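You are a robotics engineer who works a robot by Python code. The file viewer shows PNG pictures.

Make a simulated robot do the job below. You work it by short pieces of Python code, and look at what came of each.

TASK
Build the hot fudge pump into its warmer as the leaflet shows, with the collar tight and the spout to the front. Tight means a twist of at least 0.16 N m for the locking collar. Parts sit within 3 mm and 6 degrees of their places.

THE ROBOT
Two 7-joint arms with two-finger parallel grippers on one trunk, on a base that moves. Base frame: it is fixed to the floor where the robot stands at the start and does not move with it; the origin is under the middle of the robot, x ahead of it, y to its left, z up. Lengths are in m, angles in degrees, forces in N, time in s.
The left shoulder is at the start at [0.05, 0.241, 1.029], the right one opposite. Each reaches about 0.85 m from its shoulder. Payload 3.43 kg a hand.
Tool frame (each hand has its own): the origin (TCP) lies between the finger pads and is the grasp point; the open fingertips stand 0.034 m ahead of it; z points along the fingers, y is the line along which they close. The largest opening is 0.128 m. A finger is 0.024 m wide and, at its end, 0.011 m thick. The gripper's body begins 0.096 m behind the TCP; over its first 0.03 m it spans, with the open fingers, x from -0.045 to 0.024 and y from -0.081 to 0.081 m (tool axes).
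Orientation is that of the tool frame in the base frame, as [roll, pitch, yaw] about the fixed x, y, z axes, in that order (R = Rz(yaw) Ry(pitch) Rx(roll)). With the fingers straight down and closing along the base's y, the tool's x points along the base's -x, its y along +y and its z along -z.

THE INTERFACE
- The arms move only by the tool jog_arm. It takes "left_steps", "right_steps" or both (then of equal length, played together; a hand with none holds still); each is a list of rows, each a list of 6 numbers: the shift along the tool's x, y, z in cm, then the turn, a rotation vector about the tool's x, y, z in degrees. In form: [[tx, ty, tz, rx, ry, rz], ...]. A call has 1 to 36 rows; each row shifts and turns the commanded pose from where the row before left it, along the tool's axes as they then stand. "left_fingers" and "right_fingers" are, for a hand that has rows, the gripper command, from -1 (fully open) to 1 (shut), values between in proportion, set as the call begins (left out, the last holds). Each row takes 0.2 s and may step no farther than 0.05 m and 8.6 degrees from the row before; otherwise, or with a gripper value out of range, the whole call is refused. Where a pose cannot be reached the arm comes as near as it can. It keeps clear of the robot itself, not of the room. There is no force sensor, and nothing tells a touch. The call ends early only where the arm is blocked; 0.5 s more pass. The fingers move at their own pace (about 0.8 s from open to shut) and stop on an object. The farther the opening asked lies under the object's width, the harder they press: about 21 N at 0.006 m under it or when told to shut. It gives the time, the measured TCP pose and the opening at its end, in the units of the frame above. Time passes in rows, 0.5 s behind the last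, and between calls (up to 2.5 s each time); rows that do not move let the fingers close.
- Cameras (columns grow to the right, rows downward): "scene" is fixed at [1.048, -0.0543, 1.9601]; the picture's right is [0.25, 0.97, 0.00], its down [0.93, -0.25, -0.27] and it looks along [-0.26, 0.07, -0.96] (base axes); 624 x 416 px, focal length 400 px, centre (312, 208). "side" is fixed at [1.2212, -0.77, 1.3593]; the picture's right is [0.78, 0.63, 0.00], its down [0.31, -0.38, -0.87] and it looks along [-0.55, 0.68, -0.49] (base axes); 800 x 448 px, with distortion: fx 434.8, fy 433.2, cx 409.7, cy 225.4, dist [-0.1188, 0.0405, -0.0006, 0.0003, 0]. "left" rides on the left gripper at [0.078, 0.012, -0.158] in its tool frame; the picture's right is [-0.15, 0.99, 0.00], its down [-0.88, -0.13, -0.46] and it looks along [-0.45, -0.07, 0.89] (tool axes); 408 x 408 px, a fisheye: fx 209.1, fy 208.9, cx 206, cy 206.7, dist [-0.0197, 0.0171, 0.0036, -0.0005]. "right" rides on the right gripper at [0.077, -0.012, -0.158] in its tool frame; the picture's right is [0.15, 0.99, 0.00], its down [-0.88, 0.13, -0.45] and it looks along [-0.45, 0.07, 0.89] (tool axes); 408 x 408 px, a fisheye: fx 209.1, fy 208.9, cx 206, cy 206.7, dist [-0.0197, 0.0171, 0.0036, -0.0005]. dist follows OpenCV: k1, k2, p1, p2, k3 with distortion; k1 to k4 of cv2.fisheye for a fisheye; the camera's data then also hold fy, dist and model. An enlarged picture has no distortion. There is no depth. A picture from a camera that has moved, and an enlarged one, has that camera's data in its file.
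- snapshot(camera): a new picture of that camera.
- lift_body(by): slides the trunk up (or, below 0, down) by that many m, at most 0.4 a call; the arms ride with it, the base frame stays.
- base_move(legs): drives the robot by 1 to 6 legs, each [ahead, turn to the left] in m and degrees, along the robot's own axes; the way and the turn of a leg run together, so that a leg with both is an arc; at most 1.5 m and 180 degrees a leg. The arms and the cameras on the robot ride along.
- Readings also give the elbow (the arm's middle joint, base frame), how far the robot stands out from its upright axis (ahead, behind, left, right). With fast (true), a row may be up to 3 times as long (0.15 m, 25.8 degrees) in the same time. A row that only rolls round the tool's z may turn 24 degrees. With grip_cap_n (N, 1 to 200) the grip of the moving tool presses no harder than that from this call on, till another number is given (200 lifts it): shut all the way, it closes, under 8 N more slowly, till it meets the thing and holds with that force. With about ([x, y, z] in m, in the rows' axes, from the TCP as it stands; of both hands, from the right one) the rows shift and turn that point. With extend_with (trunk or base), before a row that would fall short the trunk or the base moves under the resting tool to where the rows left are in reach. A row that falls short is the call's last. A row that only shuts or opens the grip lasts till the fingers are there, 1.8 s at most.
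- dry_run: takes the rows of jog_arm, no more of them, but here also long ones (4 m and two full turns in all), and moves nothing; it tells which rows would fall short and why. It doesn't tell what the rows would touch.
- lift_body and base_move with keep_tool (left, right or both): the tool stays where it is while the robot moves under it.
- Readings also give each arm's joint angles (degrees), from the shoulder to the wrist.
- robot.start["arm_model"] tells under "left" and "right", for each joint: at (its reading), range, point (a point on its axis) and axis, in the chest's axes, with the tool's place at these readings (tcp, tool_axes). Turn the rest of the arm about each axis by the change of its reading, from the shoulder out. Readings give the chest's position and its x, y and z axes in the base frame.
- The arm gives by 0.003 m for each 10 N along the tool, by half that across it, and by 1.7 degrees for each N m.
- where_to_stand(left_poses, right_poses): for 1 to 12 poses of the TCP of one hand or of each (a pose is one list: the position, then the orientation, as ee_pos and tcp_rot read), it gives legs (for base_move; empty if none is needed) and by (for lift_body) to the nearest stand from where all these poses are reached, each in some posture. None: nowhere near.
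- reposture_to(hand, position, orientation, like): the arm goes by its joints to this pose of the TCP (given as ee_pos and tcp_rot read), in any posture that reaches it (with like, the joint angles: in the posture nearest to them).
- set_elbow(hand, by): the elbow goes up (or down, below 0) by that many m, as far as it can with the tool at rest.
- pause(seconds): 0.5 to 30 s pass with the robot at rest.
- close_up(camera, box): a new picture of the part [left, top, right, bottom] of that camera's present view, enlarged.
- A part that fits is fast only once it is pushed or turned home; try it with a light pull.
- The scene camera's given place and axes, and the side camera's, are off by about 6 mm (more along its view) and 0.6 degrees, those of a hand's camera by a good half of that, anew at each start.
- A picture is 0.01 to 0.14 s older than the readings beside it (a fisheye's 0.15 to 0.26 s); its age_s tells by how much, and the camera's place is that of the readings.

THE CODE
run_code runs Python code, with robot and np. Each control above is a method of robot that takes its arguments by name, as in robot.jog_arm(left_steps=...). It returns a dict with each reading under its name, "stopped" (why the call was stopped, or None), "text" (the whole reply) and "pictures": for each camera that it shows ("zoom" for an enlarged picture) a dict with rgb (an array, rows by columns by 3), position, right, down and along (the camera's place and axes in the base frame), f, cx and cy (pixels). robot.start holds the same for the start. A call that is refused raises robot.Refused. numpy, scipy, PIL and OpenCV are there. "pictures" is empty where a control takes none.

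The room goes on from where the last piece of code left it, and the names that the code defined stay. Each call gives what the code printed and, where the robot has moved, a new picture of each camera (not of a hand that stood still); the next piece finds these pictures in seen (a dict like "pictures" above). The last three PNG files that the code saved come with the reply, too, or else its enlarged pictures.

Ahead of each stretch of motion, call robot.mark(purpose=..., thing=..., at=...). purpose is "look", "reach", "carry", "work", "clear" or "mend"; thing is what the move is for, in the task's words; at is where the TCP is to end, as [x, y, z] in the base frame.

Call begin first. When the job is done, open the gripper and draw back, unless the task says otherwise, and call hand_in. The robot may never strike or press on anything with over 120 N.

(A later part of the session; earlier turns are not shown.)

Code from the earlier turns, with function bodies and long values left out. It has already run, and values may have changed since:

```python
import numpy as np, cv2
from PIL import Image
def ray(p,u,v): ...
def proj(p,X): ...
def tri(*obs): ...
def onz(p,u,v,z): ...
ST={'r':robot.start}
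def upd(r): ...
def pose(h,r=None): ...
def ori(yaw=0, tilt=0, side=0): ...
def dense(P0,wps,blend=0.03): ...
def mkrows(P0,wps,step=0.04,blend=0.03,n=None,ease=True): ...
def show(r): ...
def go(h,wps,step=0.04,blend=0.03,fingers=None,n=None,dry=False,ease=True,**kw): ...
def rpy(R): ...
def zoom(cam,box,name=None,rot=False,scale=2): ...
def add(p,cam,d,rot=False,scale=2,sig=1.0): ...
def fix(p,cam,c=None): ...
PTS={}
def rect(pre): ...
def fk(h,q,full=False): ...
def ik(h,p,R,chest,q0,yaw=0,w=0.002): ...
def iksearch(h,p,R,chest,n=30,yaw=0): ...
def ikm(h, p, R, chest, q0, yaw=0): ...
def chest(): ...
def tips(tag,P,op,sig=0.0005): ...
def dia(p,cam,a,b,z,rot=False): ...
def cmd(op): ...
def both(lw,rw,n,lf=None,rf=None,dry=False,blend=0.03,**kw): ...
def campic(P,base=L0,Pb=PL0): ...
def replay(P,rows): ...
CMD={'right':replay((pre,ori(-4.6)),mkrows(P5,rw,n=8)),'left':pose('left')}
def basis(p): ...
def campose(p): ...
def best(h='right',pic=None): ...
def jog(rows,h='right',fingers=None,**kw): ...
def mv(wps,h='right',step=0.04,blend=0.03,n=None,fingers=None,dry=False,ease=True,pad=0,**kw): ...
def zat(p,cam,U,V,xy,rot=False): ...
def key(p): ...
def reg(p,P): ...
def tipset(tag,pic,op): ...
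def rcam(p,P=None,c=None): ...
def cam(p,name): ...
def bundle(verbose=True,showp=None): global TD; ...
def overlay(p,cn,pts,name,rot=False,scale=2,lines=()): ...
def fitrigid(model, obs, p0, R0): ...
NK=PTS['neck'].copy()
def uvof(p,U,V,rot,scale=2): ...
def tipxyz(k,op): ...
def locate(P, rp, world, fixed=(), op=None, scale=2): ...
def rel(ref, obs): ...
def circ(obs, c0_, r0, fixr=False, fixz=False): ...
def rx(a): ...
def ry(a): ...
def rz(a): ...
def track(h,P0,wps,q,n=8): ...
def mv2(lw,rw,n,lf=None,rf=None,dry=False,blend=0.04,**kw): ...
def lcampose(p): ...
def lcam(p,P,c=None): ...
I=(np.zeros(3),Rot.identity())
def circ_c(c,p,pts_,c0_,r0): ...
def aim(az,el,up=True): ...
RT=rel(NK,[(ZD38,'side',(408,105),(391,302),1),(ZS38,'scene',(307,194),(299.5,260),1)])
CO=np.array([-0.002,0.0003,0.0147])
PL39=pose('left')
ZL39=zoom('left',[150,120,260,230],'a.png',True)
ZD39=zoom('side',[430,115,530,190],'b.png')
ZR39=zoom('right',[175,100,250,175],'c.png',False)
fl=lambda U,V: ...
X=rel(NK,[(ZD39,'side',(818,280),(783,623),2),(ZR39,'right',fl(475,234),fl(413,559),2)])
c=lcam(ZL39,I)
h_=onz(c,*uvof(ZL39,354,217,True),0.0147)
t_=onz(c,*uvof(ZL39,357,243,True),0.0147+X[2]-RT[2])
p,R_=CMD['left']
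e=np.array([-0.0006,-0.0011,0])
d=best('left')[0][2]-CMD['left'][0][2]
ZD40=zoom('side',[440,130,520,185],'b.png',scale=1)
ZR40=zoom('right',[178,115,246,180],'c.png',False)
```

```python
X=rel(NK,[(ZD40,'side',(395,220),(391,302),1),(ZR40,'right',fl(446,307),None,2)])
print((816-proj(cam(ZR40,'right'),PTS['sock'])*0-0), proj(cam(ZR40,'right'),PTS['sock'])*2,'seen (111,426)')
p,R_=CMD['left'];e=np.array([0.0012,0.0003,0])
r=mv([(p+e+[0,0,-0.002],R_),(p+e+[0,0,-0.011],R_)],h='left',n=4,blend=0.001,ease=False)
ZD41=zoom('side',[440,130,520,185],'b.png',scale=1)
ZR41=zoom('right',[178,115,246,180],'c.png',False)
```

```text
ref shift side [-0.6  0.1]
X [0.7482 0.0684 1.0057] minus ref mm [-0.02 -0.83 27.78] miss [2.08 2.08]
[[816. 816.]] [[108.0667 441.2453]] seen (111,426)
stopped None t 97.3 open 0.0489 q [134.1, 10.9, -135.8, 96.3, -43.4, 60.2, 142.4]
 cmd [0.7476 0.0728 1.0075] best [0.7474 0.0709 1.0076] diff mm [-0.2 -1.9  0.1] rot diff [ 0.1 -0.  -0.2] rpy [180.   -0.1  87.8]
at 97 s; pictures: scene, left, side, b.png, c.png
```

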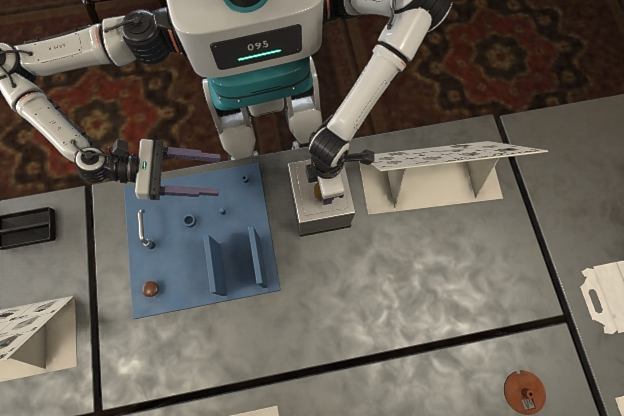

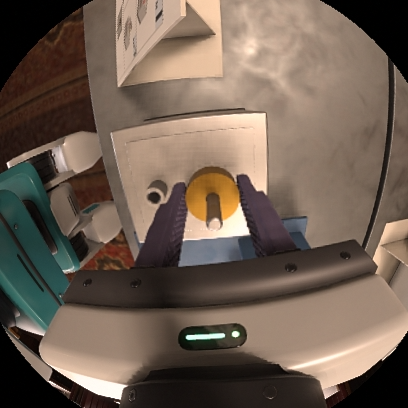

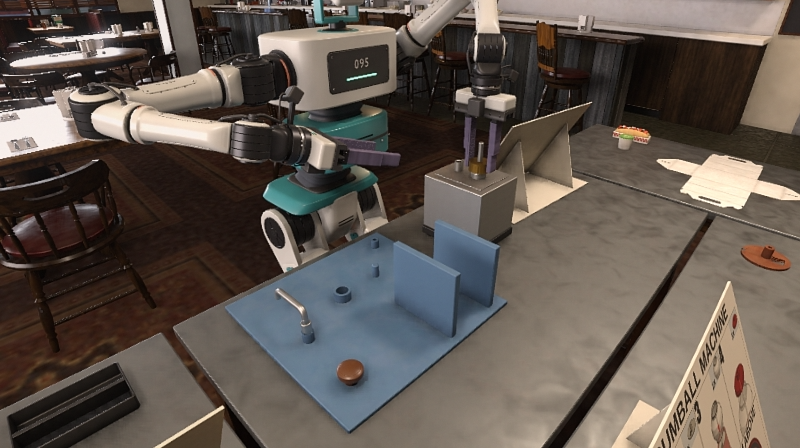

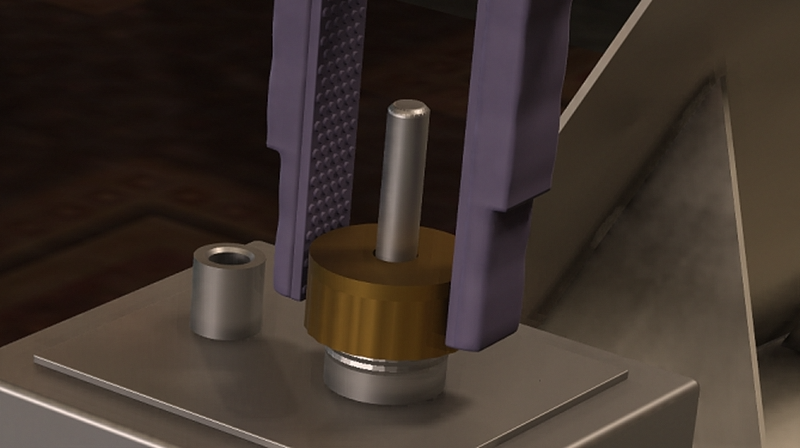

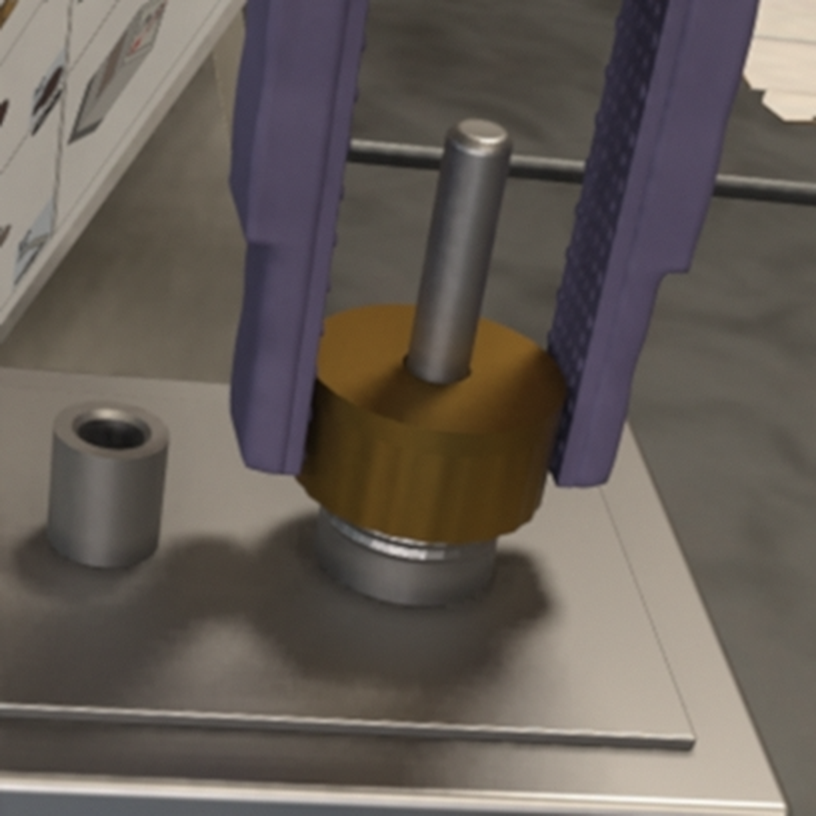

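```python
def collar_h(name=None):
    z=zoom('side',[440,130,520,185],name,scale=1);a=z['rgb'].astype(float)
    g=(a[...,0]-a[...,2])/(a.sum(2)+20)
    col=g[150:420,378:392].mean(1);m=np.where(col>0.24)[0]
    i=m.max();v=150+i+0.5+(col[i]-0.24)/(col[i]-col[i+1])
    o,d_=ray(cam(z,'side'),385,v)
    u=-d_[:2]/np.linalg.norm(d_[:2]);xy=NK[:2]+0.0247*u
    t=np.dot(xy-o[:2],d_[:2])/np.dot(d_[:2],d_[:2]);return round((o[2]+t*d_[2])*1000,2)
h0=collar_h();print('rim z',h0)
for i in range(3):
    r=jog([[0,0,0.35,0,0,0]],h='left');h1=collar_h('b.png');print('rim z',h1,h1-h0)
    if h0-h1<2.2:break
    h0=h1
```

```text
rim z 970.1
stopped None t 97.7 open 0.0489 q [133.9, 10.8, -135.8, 96.1, -43.4, 60.2, 142.3]
 cmd [0.7476 0.0728 1.004 ] best [0.7474 0.071  1.0076] diff mm [-0.2 -1.8  3.6] rot diff [ 0.1 -0.  -0.3] rpy [180.   -0.1  87.7]
rim z 969.22 -0.8799999999999955
at 98 s; pictures: scene, side, b.png
```

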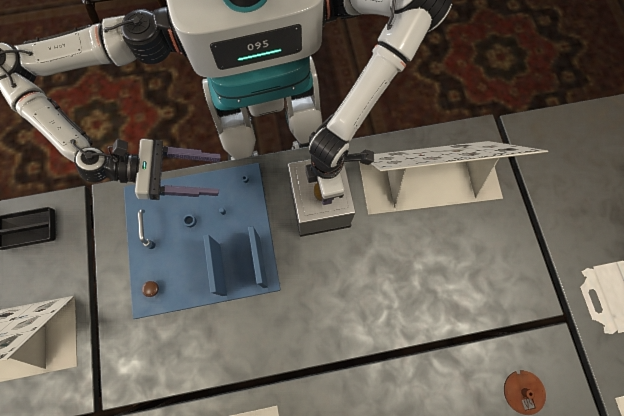

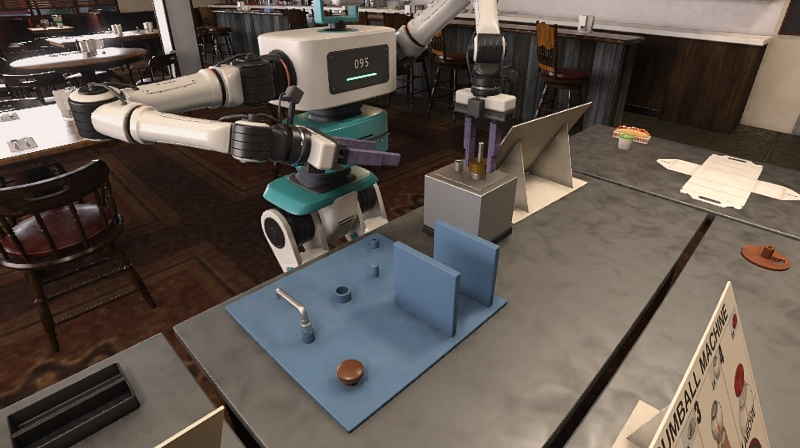

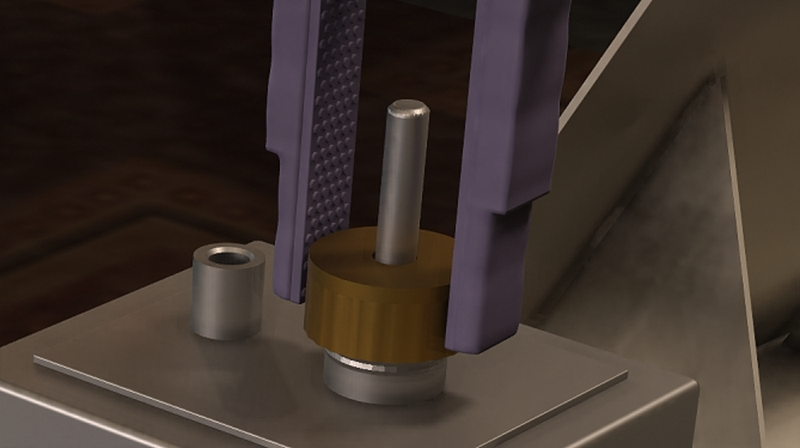

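```python
def screw(deg,dz,n,co=None,h='left',**kw):
    co=CO if co is None else co
    p,R=CMD[h];c=np.array([co[0],co[1],0.]);ax=p+R.apply(c);rows=[];pp,RR_=p,R
    w=np.ones(n)
    if n>=4:w[0]=w[-1]=0.6
    for t in np.cumsum(w)/w.sum():
        Q=R*rz(deg*t);q=ax-Q.apply(c)+np.array([0,0,-dz*t])
        rows.append(np.r_[RR_.inv().apply(q-pp)*100,np.degrees((RR_.inv()*Q).as_rotvec())]);pp,RR_=q,Q
    if np.abs(np.array(rows)[:,5]).max()>8.5:kw['fast']=True
    return jog(rows,h,**kw)
ZLa=zoom('left',[165,150,260,245])
robot.mark(purpose='work',thing='locking collar',at=[float(NK[0]),float(NK[1]),0.997])
r=screw(90,0.0,7,grip_cap_n=10);print(r['text'].split('\n')[11:13]);print('rim z',collar_h('b.png'))
ZLb=zoom('left',[165,150,260,245])
Image.fromarray(np.hstack([ZLa['rgb'][::-1,::-1],ZLb['rgb'][::-1,::-1]])).resize((1632,816),Image.LANCZOS).save('a.png')
```

```text
stopped None t 99.4 open 0.0496 q [121.3, 19.7, -118.4, 95.8, -61.2, 72.3, 62.7]
 cmd [0.7498 0.071  1.004 ] best [0.75   0.0706 1.0052] diff mm [ 0.2 -0.4  1.2] rot diff [-0.11 -0.2  -0.  ] rpy [179.9  -0.2  -2. ]
["left joints allow a turn about the tool's z of: [240.0, -130.0]", 'trunk travel left (down, up): [-0.348, 0.053]']
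rim z 968.48
at 99 s; pictures: scene, left, side, b.png, a.png
```

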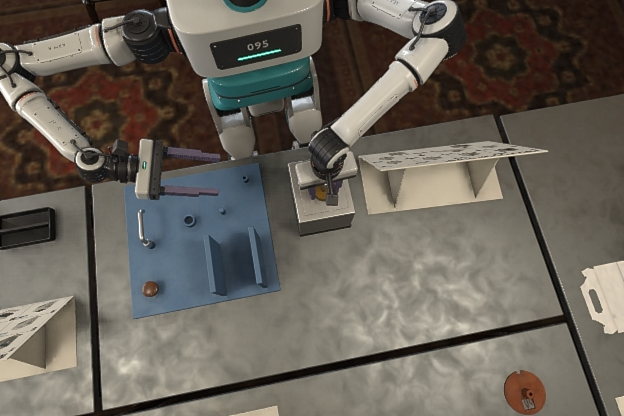

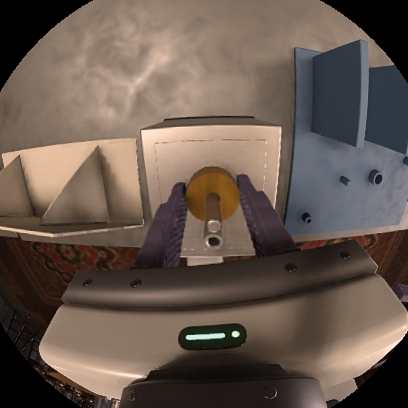

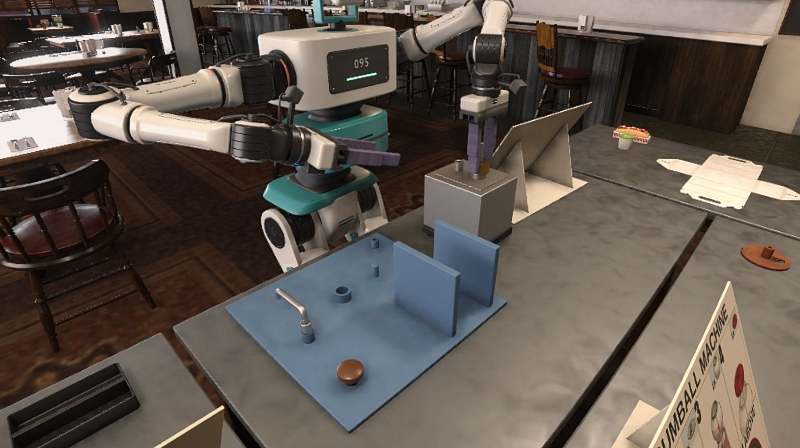

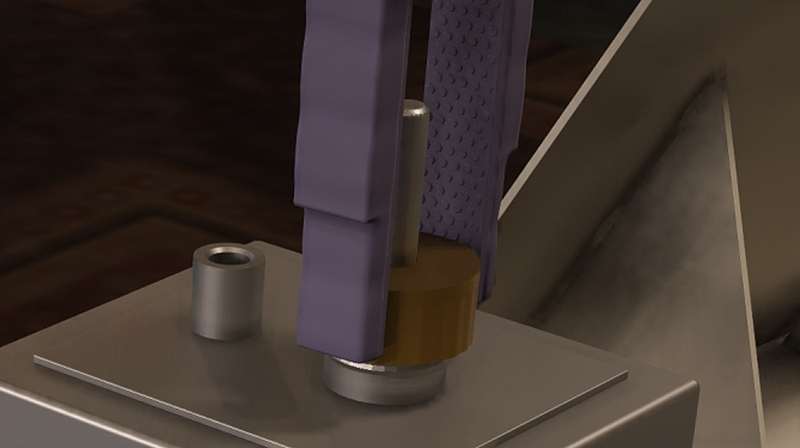

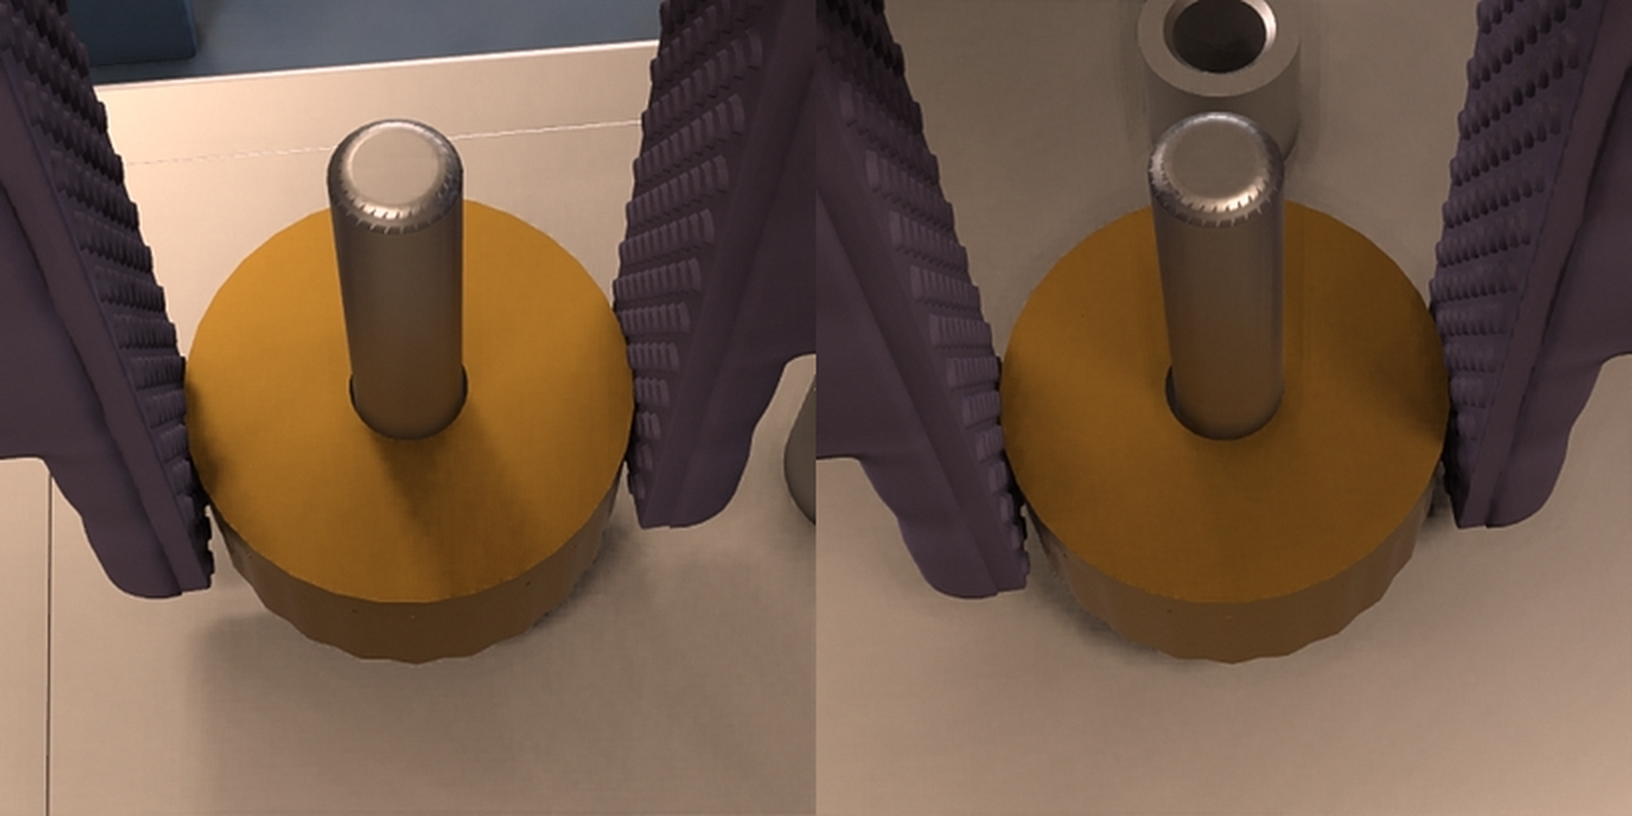

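```python
def cmpL(name='a.png'):
    z=zoom('left',[165,150,260,245])
    Image.fromarray(np.hstack([ZLa['rgb'][::-1,::-1][200:360],z['rgb'][::-1,::-1][200:360]])).resize((1632,320),Image.LANCZOS).save(name);return z
r=screw(110,0.001,7);print('rim z',collar_h('b.png'));z=cmpL()
```

```text
stopped None t 101.1 open 0.0496 q [111.5, 23.3, -105.7, 96.2, -70.9, 81.2, -42.8]
 cmd [0.7473 0.0688 1.003 ] best [0.7485 0.0687 1.0049] diff mm [ 1.2 -0.1  1.9] rot diff [-0.19  0.08 -0.3 ] rpy [-180.    -0.2 -112.3]
rim z 967.58
at 101 s; pictures: scene, left, side, b.png, a.png
```

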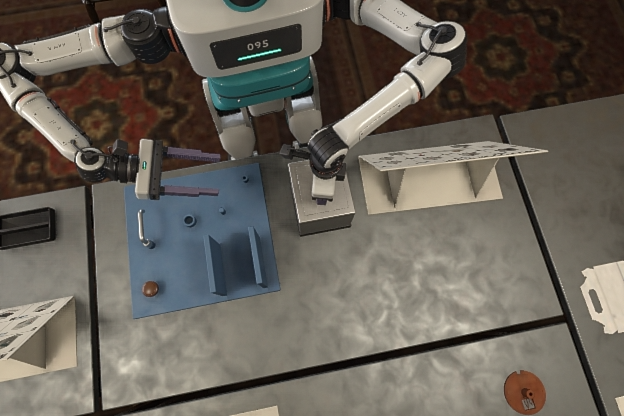

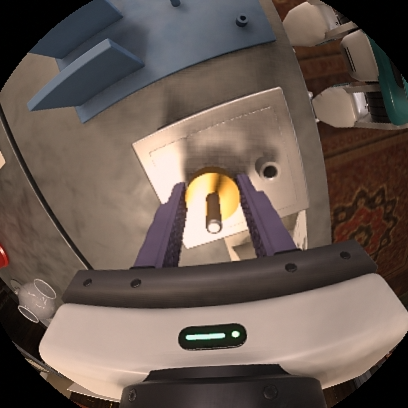

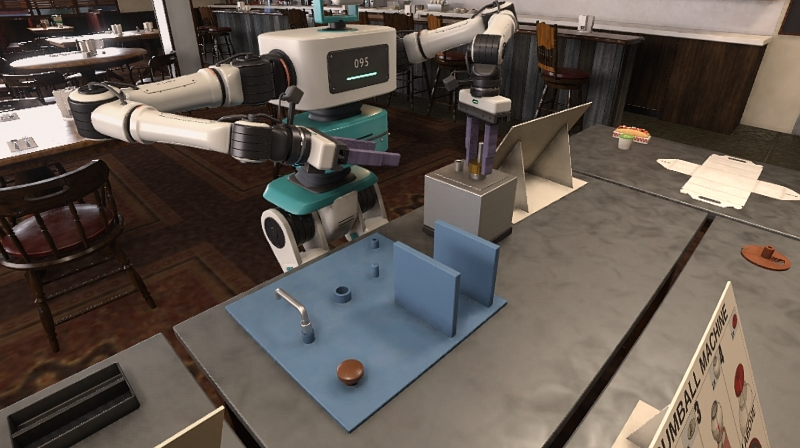

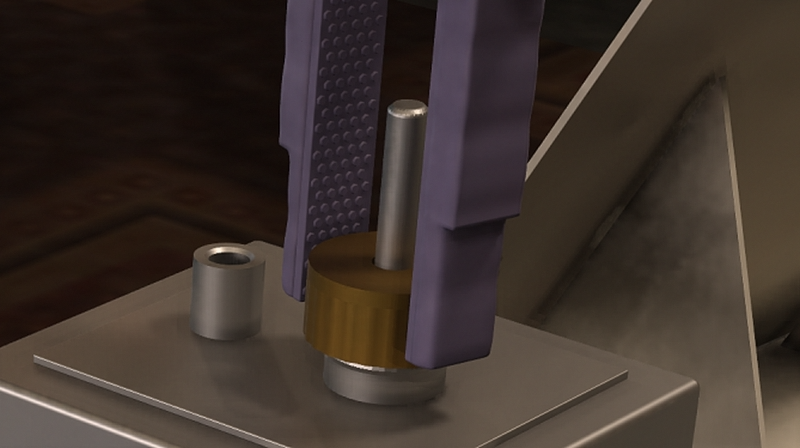

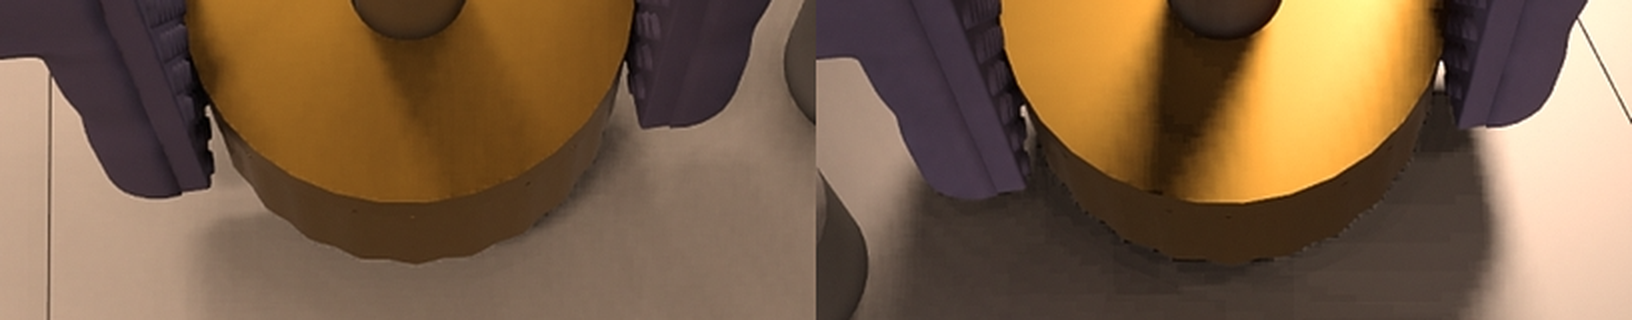

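```python
r=screw(122,0.001,8);print([l for l in r['text'].split('\n') if 'allow' in l]);print('rim z',collar_h('b.png'));z=cmpL()
```

```text
stopped None t 103.2 open 0.0496 q [104.4, 25.1, -96.7, 96.6, -77.1, 87.9, -163.0]
 cmd [0.7464 0.0722 1.002 ] best [0.7475 0.0711 1.0045] diff mm [ 1.1 -1.1  2.5] rot diff [-0.22 -0.04 -0.2 ] rpy [-179.9    0.2  125.8]
["left joints allow a turn about the tool's z of: [10.0, -360.0]"]
rim z 966.43
at 103 s; pictures: scene, left, side, b.png, a.png
```

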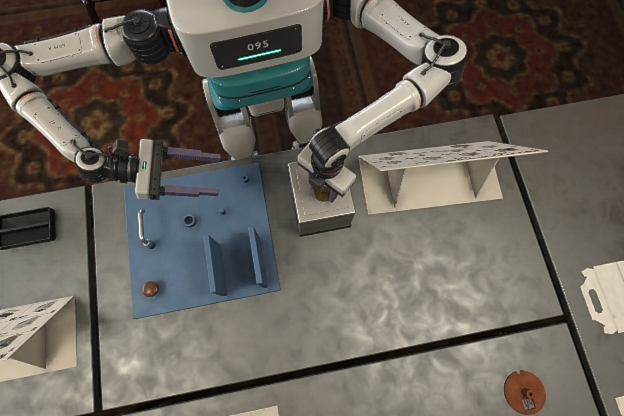

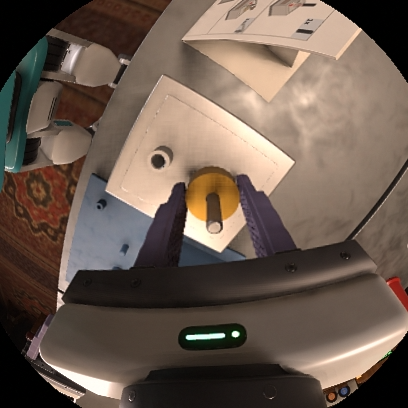

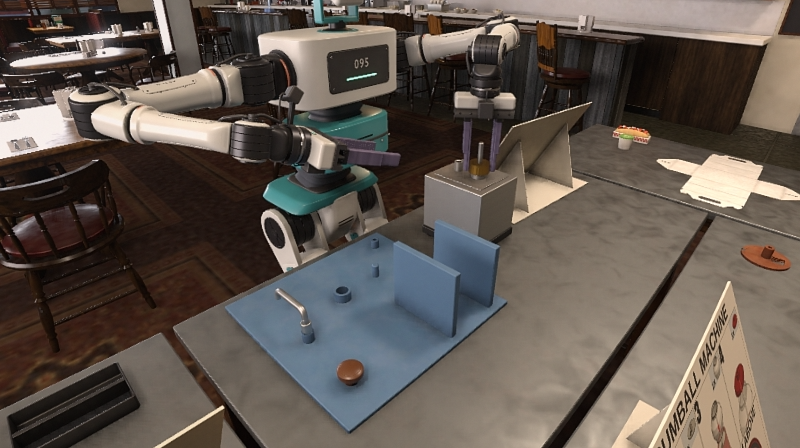

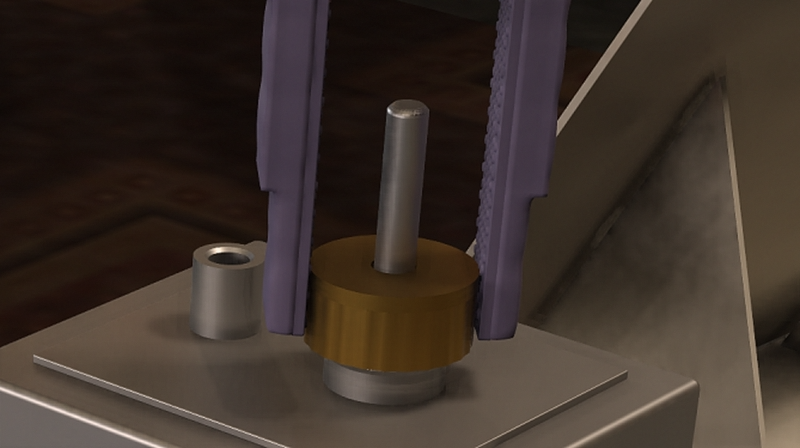

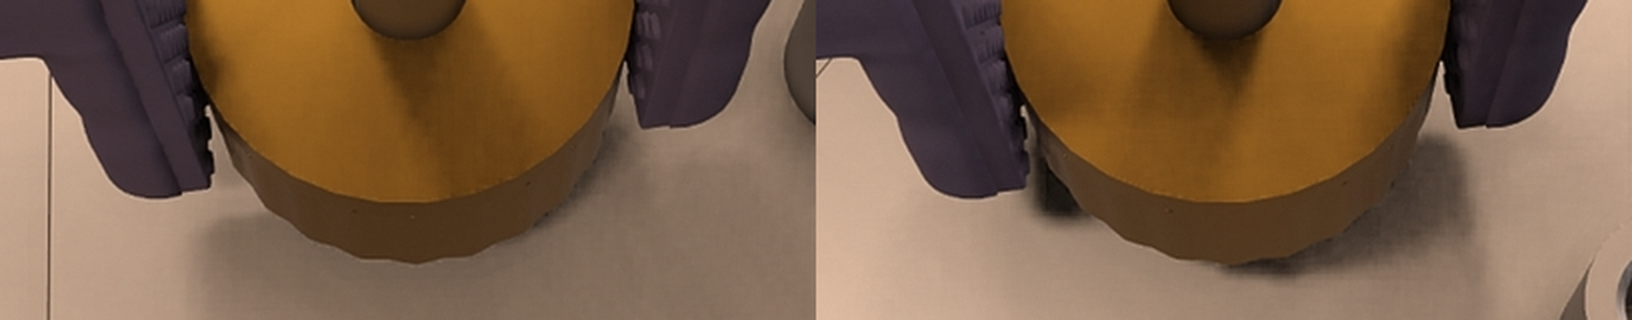

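```python
def allow(r):print([l for l in r['text'].split('\n') if 'allow' in l])
r=jog([[0]*6],h='left',fingers=cmd(0.061))
r=screw(-335,0.0,16);allow(r)
ZLc=zoom('left',[155,145,270,250],'a.png',True);print('rim z',collar_h('b.png'))
```

```text
stopped None t 103.9 open 0.0613 q [104.3, 25.1, -96.7, 96.7, -77.2, 87.8, -163.0]
 cmd [0.7464 0.0722 1.002 ] best [0.7477 0.0714 1.0039] diff mm [ 1.3 -0.8  1.9] rot diff [-0.14  0.02 -0.3 ] rpy [-179.9    0.1  125.7]
stopped None t 107.6 open 0.0613 q [132.3, 12.2, -134.1, 96.9, -46.6, 60.5, 157.7]
 cmd [0.7471 0.0727 1.002 ] best [0.7489 0.0719 1.0018] diff mm [ 1.8 -0.8 -0.2] rot diff [-0.1  -0.53  0.1 ] rpy [179.5   0.2 101.1]
["left joints allow a turn about the tool's z of: [340.0, -20.0]"]
rim z 966.44
at 108 s; pictures: scene, left, side, a.png, b.png
```

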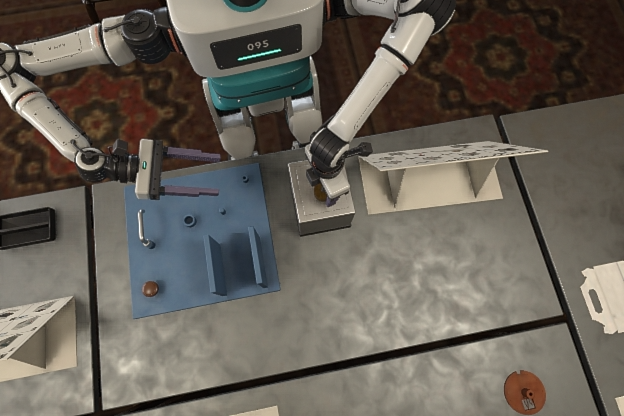

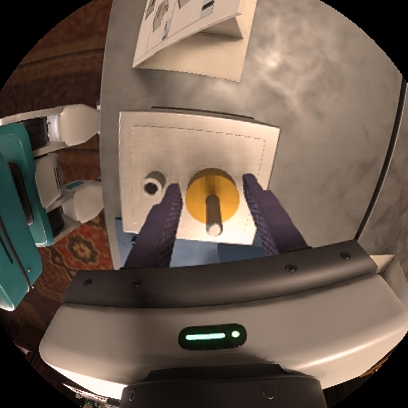

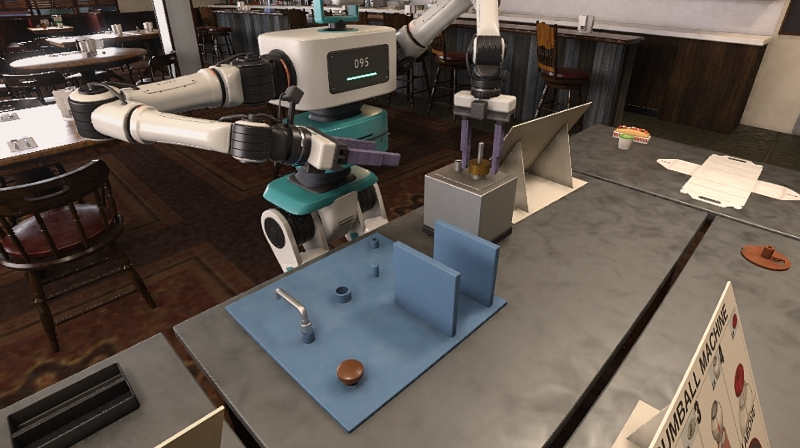

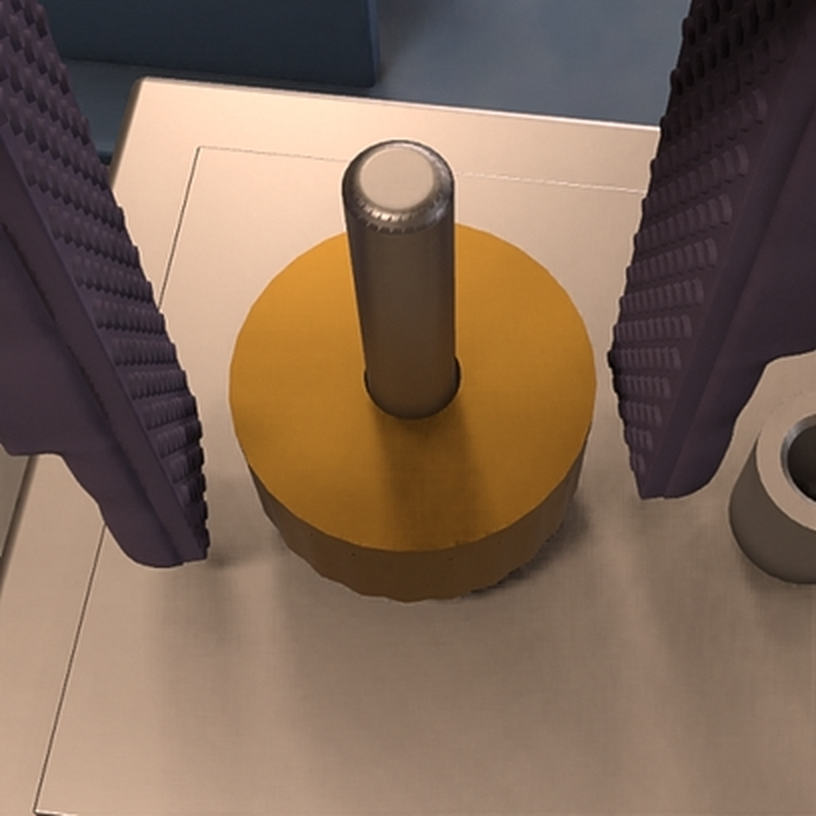

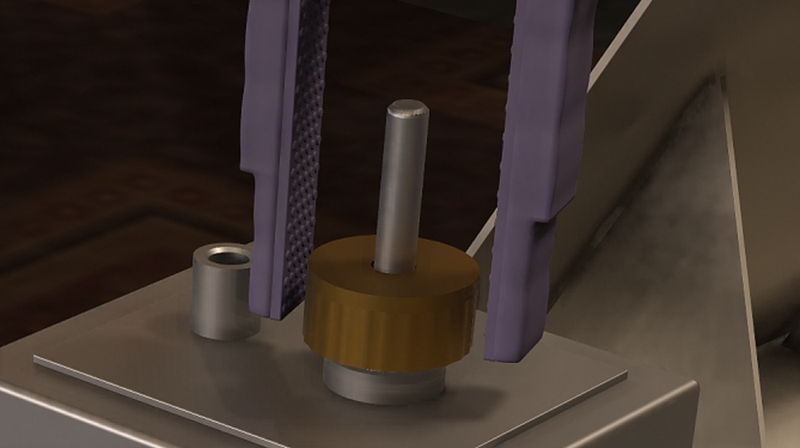

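```python
X=onz(lcam(ZLc,I),*uvof(ZLc,413,377,True),0.0135);print(X)
jog([[(X[0]-CO[0])*100*0.7,(X[1]-CO[1])*100*0.7,0,0,0,0],[0]*6],h='left',fingers=1,grip_cap_n=10)
ZLa=zoom('left',[165,150,260,245])
def stroke(steps):
    h0=collar_h()
    for d_ in steps:
        r=screw(d_,d_/360*0.003,int(np.ceil(d_/18+0.8)));h1=collar_h('b.png');print('rim z',h1,'sank',round(h0-h1,2),'of',round(d_/120,2))
        if r['stopped'] or h0-h1<0.65*d_/120:break
        h0=h1
    allow(r);cmpL()
stroke([118,95,122])
```

```text
[-0.0027 -0.0002  0.0135]
stopped None t 109.1 open 0.0495 q [132.4, 12.2, -134.1, 97.1, -46.6, 60.4, 158.0]
 cmd [0.7469 0.0721 1.002 ] best [0.7468 0.0723 1.002 ] diff mm [-0.1  0.2 -0. ] rot diff [-0.08 -0.63  0.1 ] rpy [179.4   0.2 101.1]
stopped None t 111.2 open 0.0495 q [118.6, 20.6, -115.7, 95.9, -64.1, 73.9, 49.0]
 cmd [0.7496 0.0699 1.001 ] best [0.751  0.0691 1.0006] diff mm [ 1.4 -0.8 -0.4] rot diff [-0.31 -0.32 -0.2 ] rpy [179.8  -0.4 -17.2]
rim z 965.41 sank 1.02 of 0.98
stopped None t 113.0 open 0.0495 q [111.3, 23.3, -106.0, 96.5, -71.2, 80.6, -42.6]
 cmd [0.7471 0.0682 1.0002] best [0.7473 0.0679 1.0018] diff mm [ 0.2 -0.3  1.6] rot diff [-0.41  0.06 -0.1 ] rpy [-179.9   -0.4 -112.1]
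rim z 964.65 sank 0.76 of 0.79
stopped None t 115.6 open 0.0495 q [103.4, 25.1, -96.4, 97.2, -78.2, 87.9, -162.2]
 cmd [0.7462 0.0716 0.9992] best [0.7451 0.0707 1.0008] diff mm [-1.1 -0.9  1.6] rot diff [ 0.12 -0.16 -0.1 ] rpy [179.8   0.  125.9]
rim z 963.91 sank 0.74 of 1.02
["left joints allow a turn about the tool's z of: [10.0, -360.0]"]
at 116 s; pictures: scene, left, side, b.png, a.png
```

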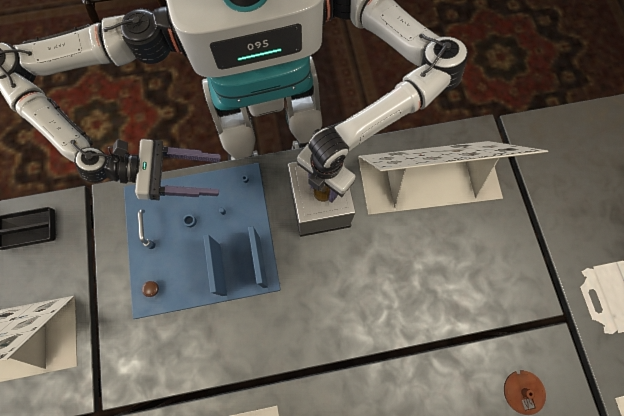

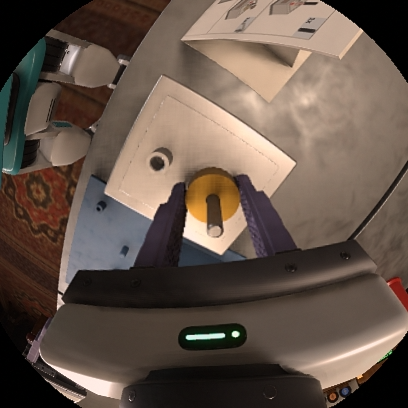

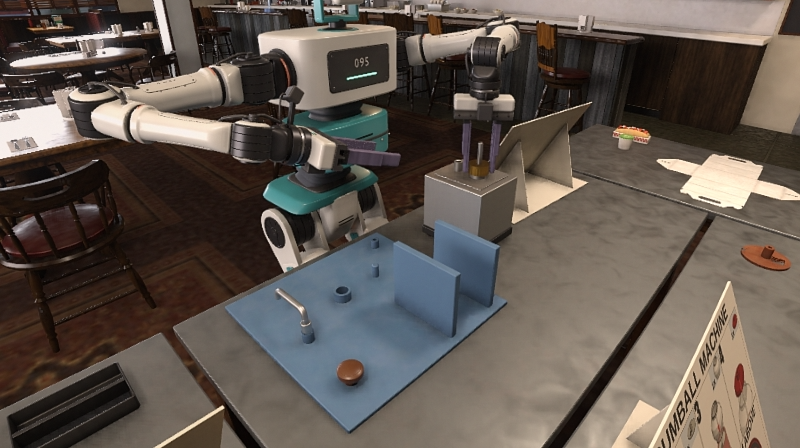

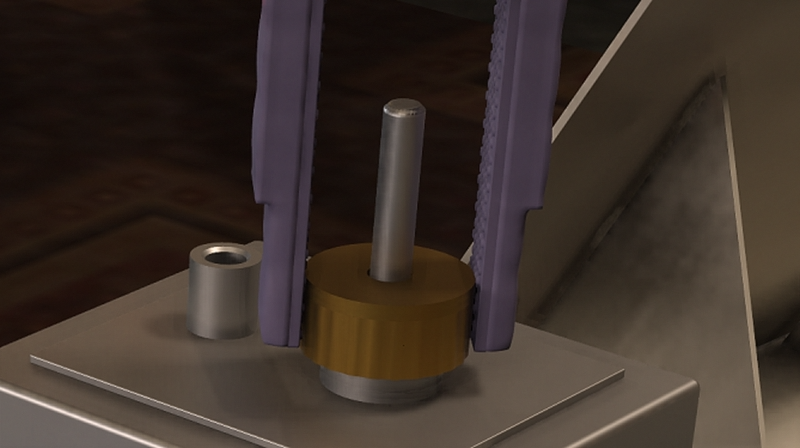

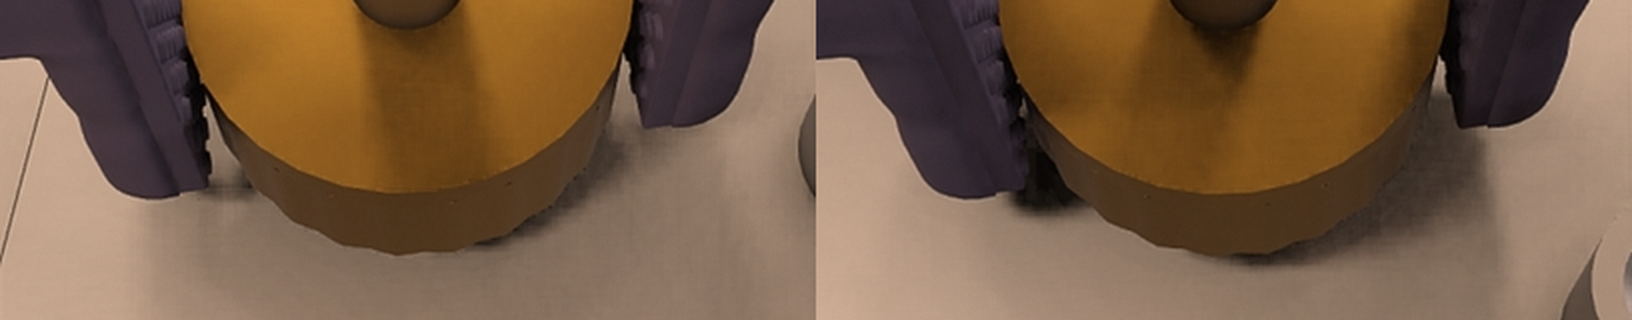

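```python
r=jog([[0]*6],h='left',fingers=cmd(0.061))
r=screw(-335,0.0,16);allow(r)
ZLc=zoom('left',[155,145,270,250],'a.png',True);print('rim z',collar_h('b.png'))
```

```text
stopped None t 117.2 open 0.0614 q [103.4, 25.1, -96.3, 97.1, -78.1, 88.0, -162.3]
 cmd [0.7462 0.0716 0.9992] best [0.7454 0.0706 1.0022] diff mm [-0.8 -1.   3. ] rot diff [ 0.12 -0.16 -0.1 ] rpy [179.8   0.  125.9]
stopped None t 120.8 open 0.0614 q [131.7, 12.7, -133.4, 97.1, -47.6, 60.8, 158.6]
 cmd [0.7469 0.0721 0.9992] best [0.7483 0.0706 1.    ] diff mm [ 1.4 -1.5  0.8] rot diff [-0.02 -0.41  0.2 ] rpy [179.6   0.1 101.2]
["left joints allow a turn about the tool's z of: [340.0, -20.0]"]
rim z 963.66
at 121 s; pictures: scene, left, side, a.png, b.png
```

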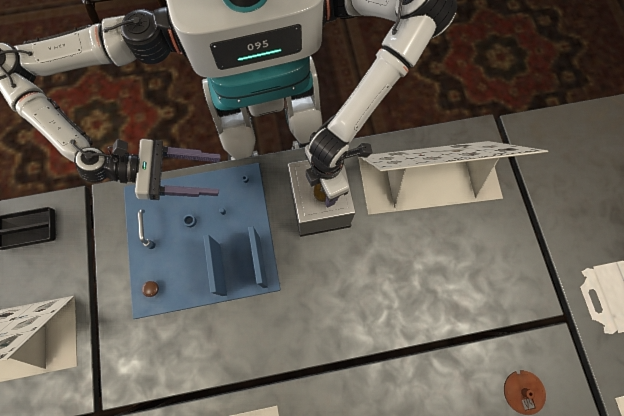

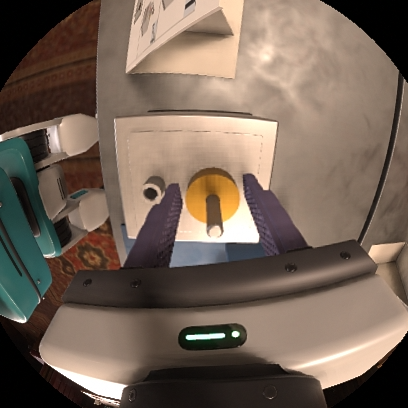

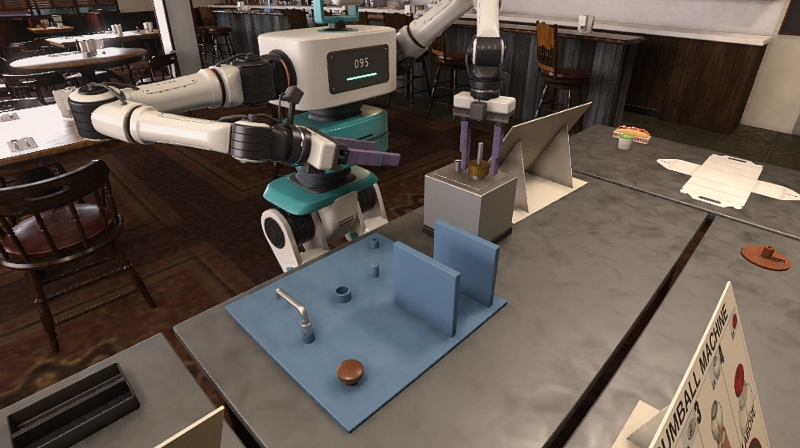

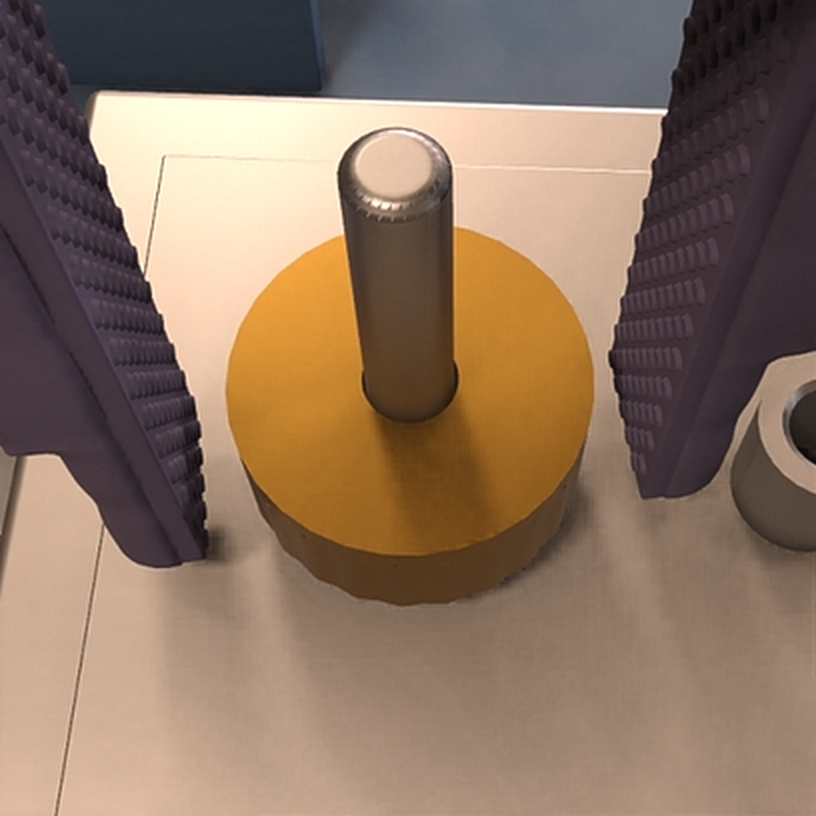

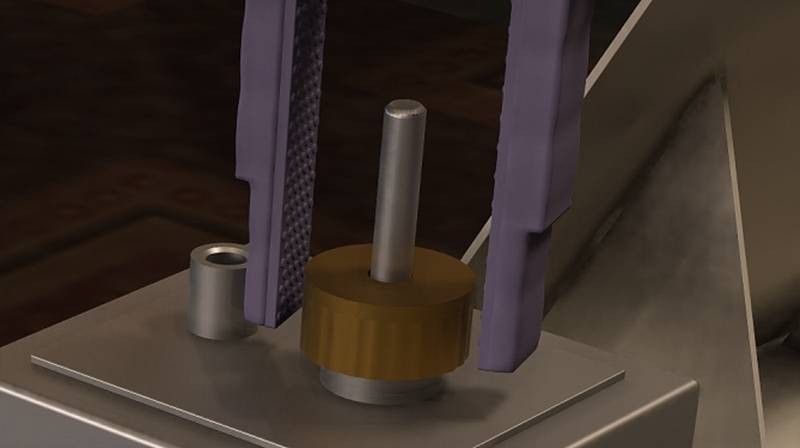

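```python
jog([[0]*6],h='left',fingers=1,grip_cap_n=10)
ZLa=zoom('left',[165,150,260,245])
stroke([118])
```

```text
stopped None t 122.4 open 0.0498 q [131.6, 12.8, -133.3, 97.1, -47.7, 60.9, 158.3]
 cmd [0.7469 0.0721 0.9992] best [0.7481 0.0704 1.0001] diff mm [ 1.2 -1.7  0.9] rot diff [ 0.04 -0.2  -0.1 ] rpy [179.8   0.  100.9]
stopped None t 124.4 open 0.0496 q [118.1, 21.0, -115.2, 96.6, -65.1, 73.8, 49.9]
 cmd [0.7496 0.0699 0.9982] best [0.7491 0.0687 1.    ] diff mm [-0.5 -1.2  1.8] rot diff [-0.3  -0.64  0.1 ] rpy [179.9  -0.7 -16.9]
rim z 962.97 sank 0.66 of 0.98
["left joints allow a turn about the tool's z of: [220.0, -140.0]"]
at 124 s; pictures: scene, left, side, b.png, a.png
```

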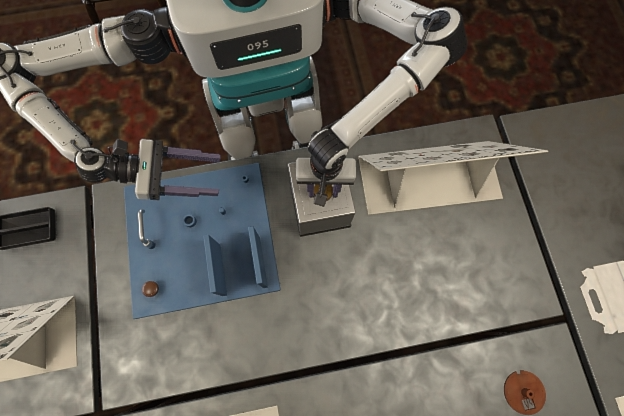

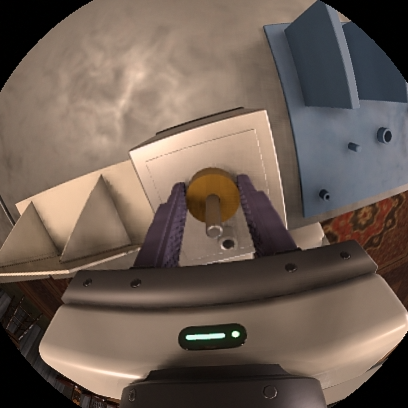

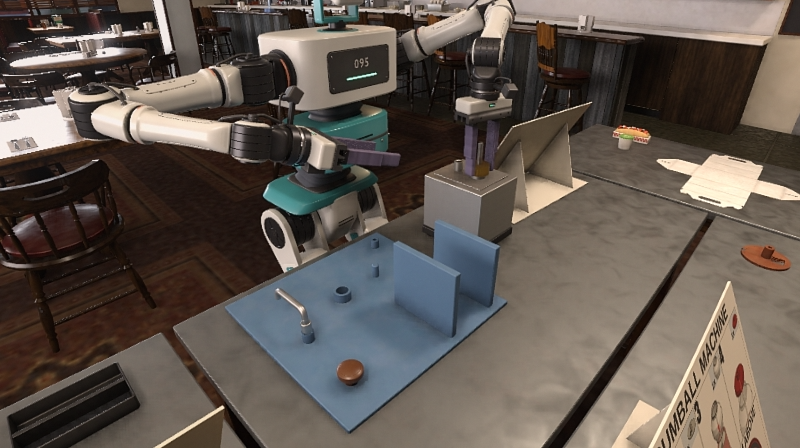

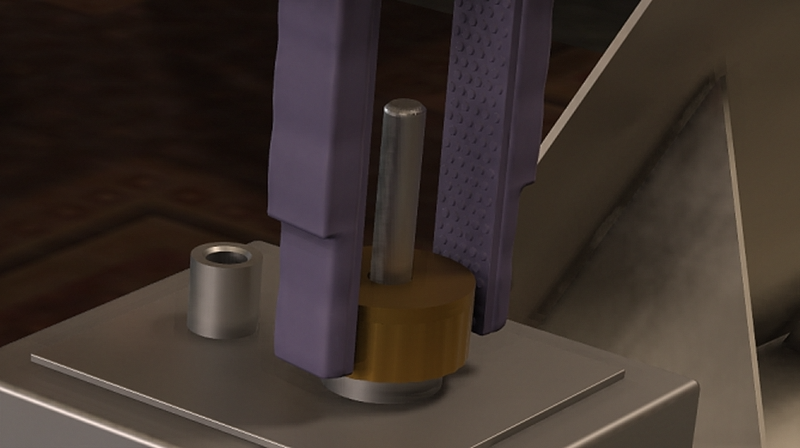

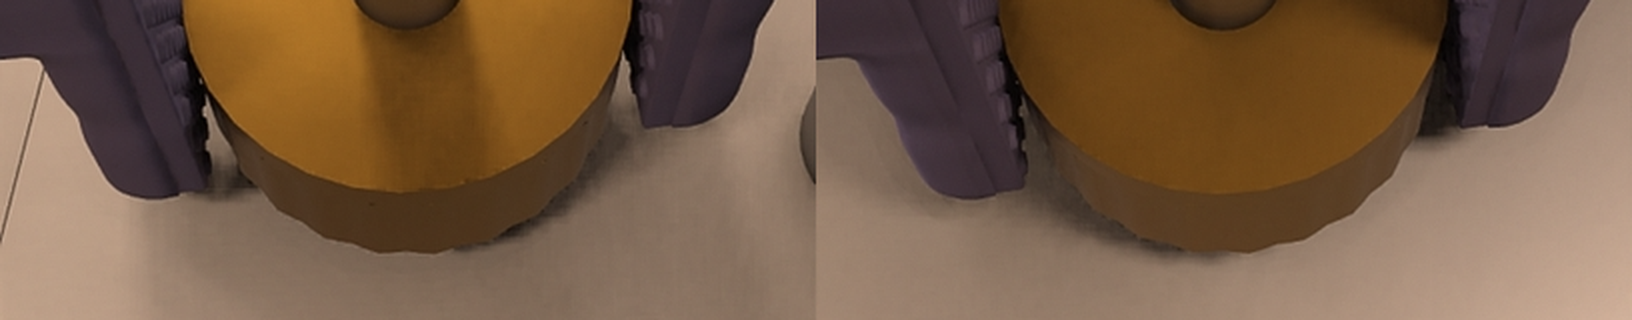

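```python
def knurl():
    z=zoom('left',[180,150,244,200]);a=z['rgb'][::-1,::-1].astype(float)
    return z,a
def sideimg():return zoom('side',[455,150,505,180])['rgb']
za,A_=knurl();Sa=sideimg();ya=(pose('left')[1],ST['r']['left_joint angles'][6],lcampose(za)[1])
r=screw(7,0,3)
robot.snapshot(camera='left')
zb,B_=knurl();Sb=sideimg()
print('turned by reading',np.degrees((ya[0].inv()*pose('left')[1]).as_rotvec()),'by camera',np.degrees((ya[2].inv()*lcampose(zb)[1]).as_rotvec()))
Image.fromarray(np.vstack([A_[40:260],B_[40:260]]).astype(np.uint8)).resize((1224,1320),Image.LANCZOS).save('a.png')
Image.fromarray(np.clip(np.vstack([Sa[150:448],Sb[150:448]])*1.7,0,255).astype(np.uint8)).resize((1200,894),Image.LANCZOS).save('b.png')
print(collar_h())
```

```text
stopped None t 125.2 open 0.0496 q [117.3, 21.2, -114.2, 96.3, -65.6, 74.6, 43.0]
 cmd [0.7495 0.0696 0.9982] best [0.749  0.0685 0.9999] diff mm [-0.5 -1.1  1.7] rot diff [-0.3  -0.19  0.1 ] rpy [179.8  -0.3 -23.9]
turned by reading [-0.161  -0.4178  6.9987] by camera [-0.0668 -0.161   6.9126]
962.84
at 125 s; pictures: scene, left, side, a.png, b.png
```

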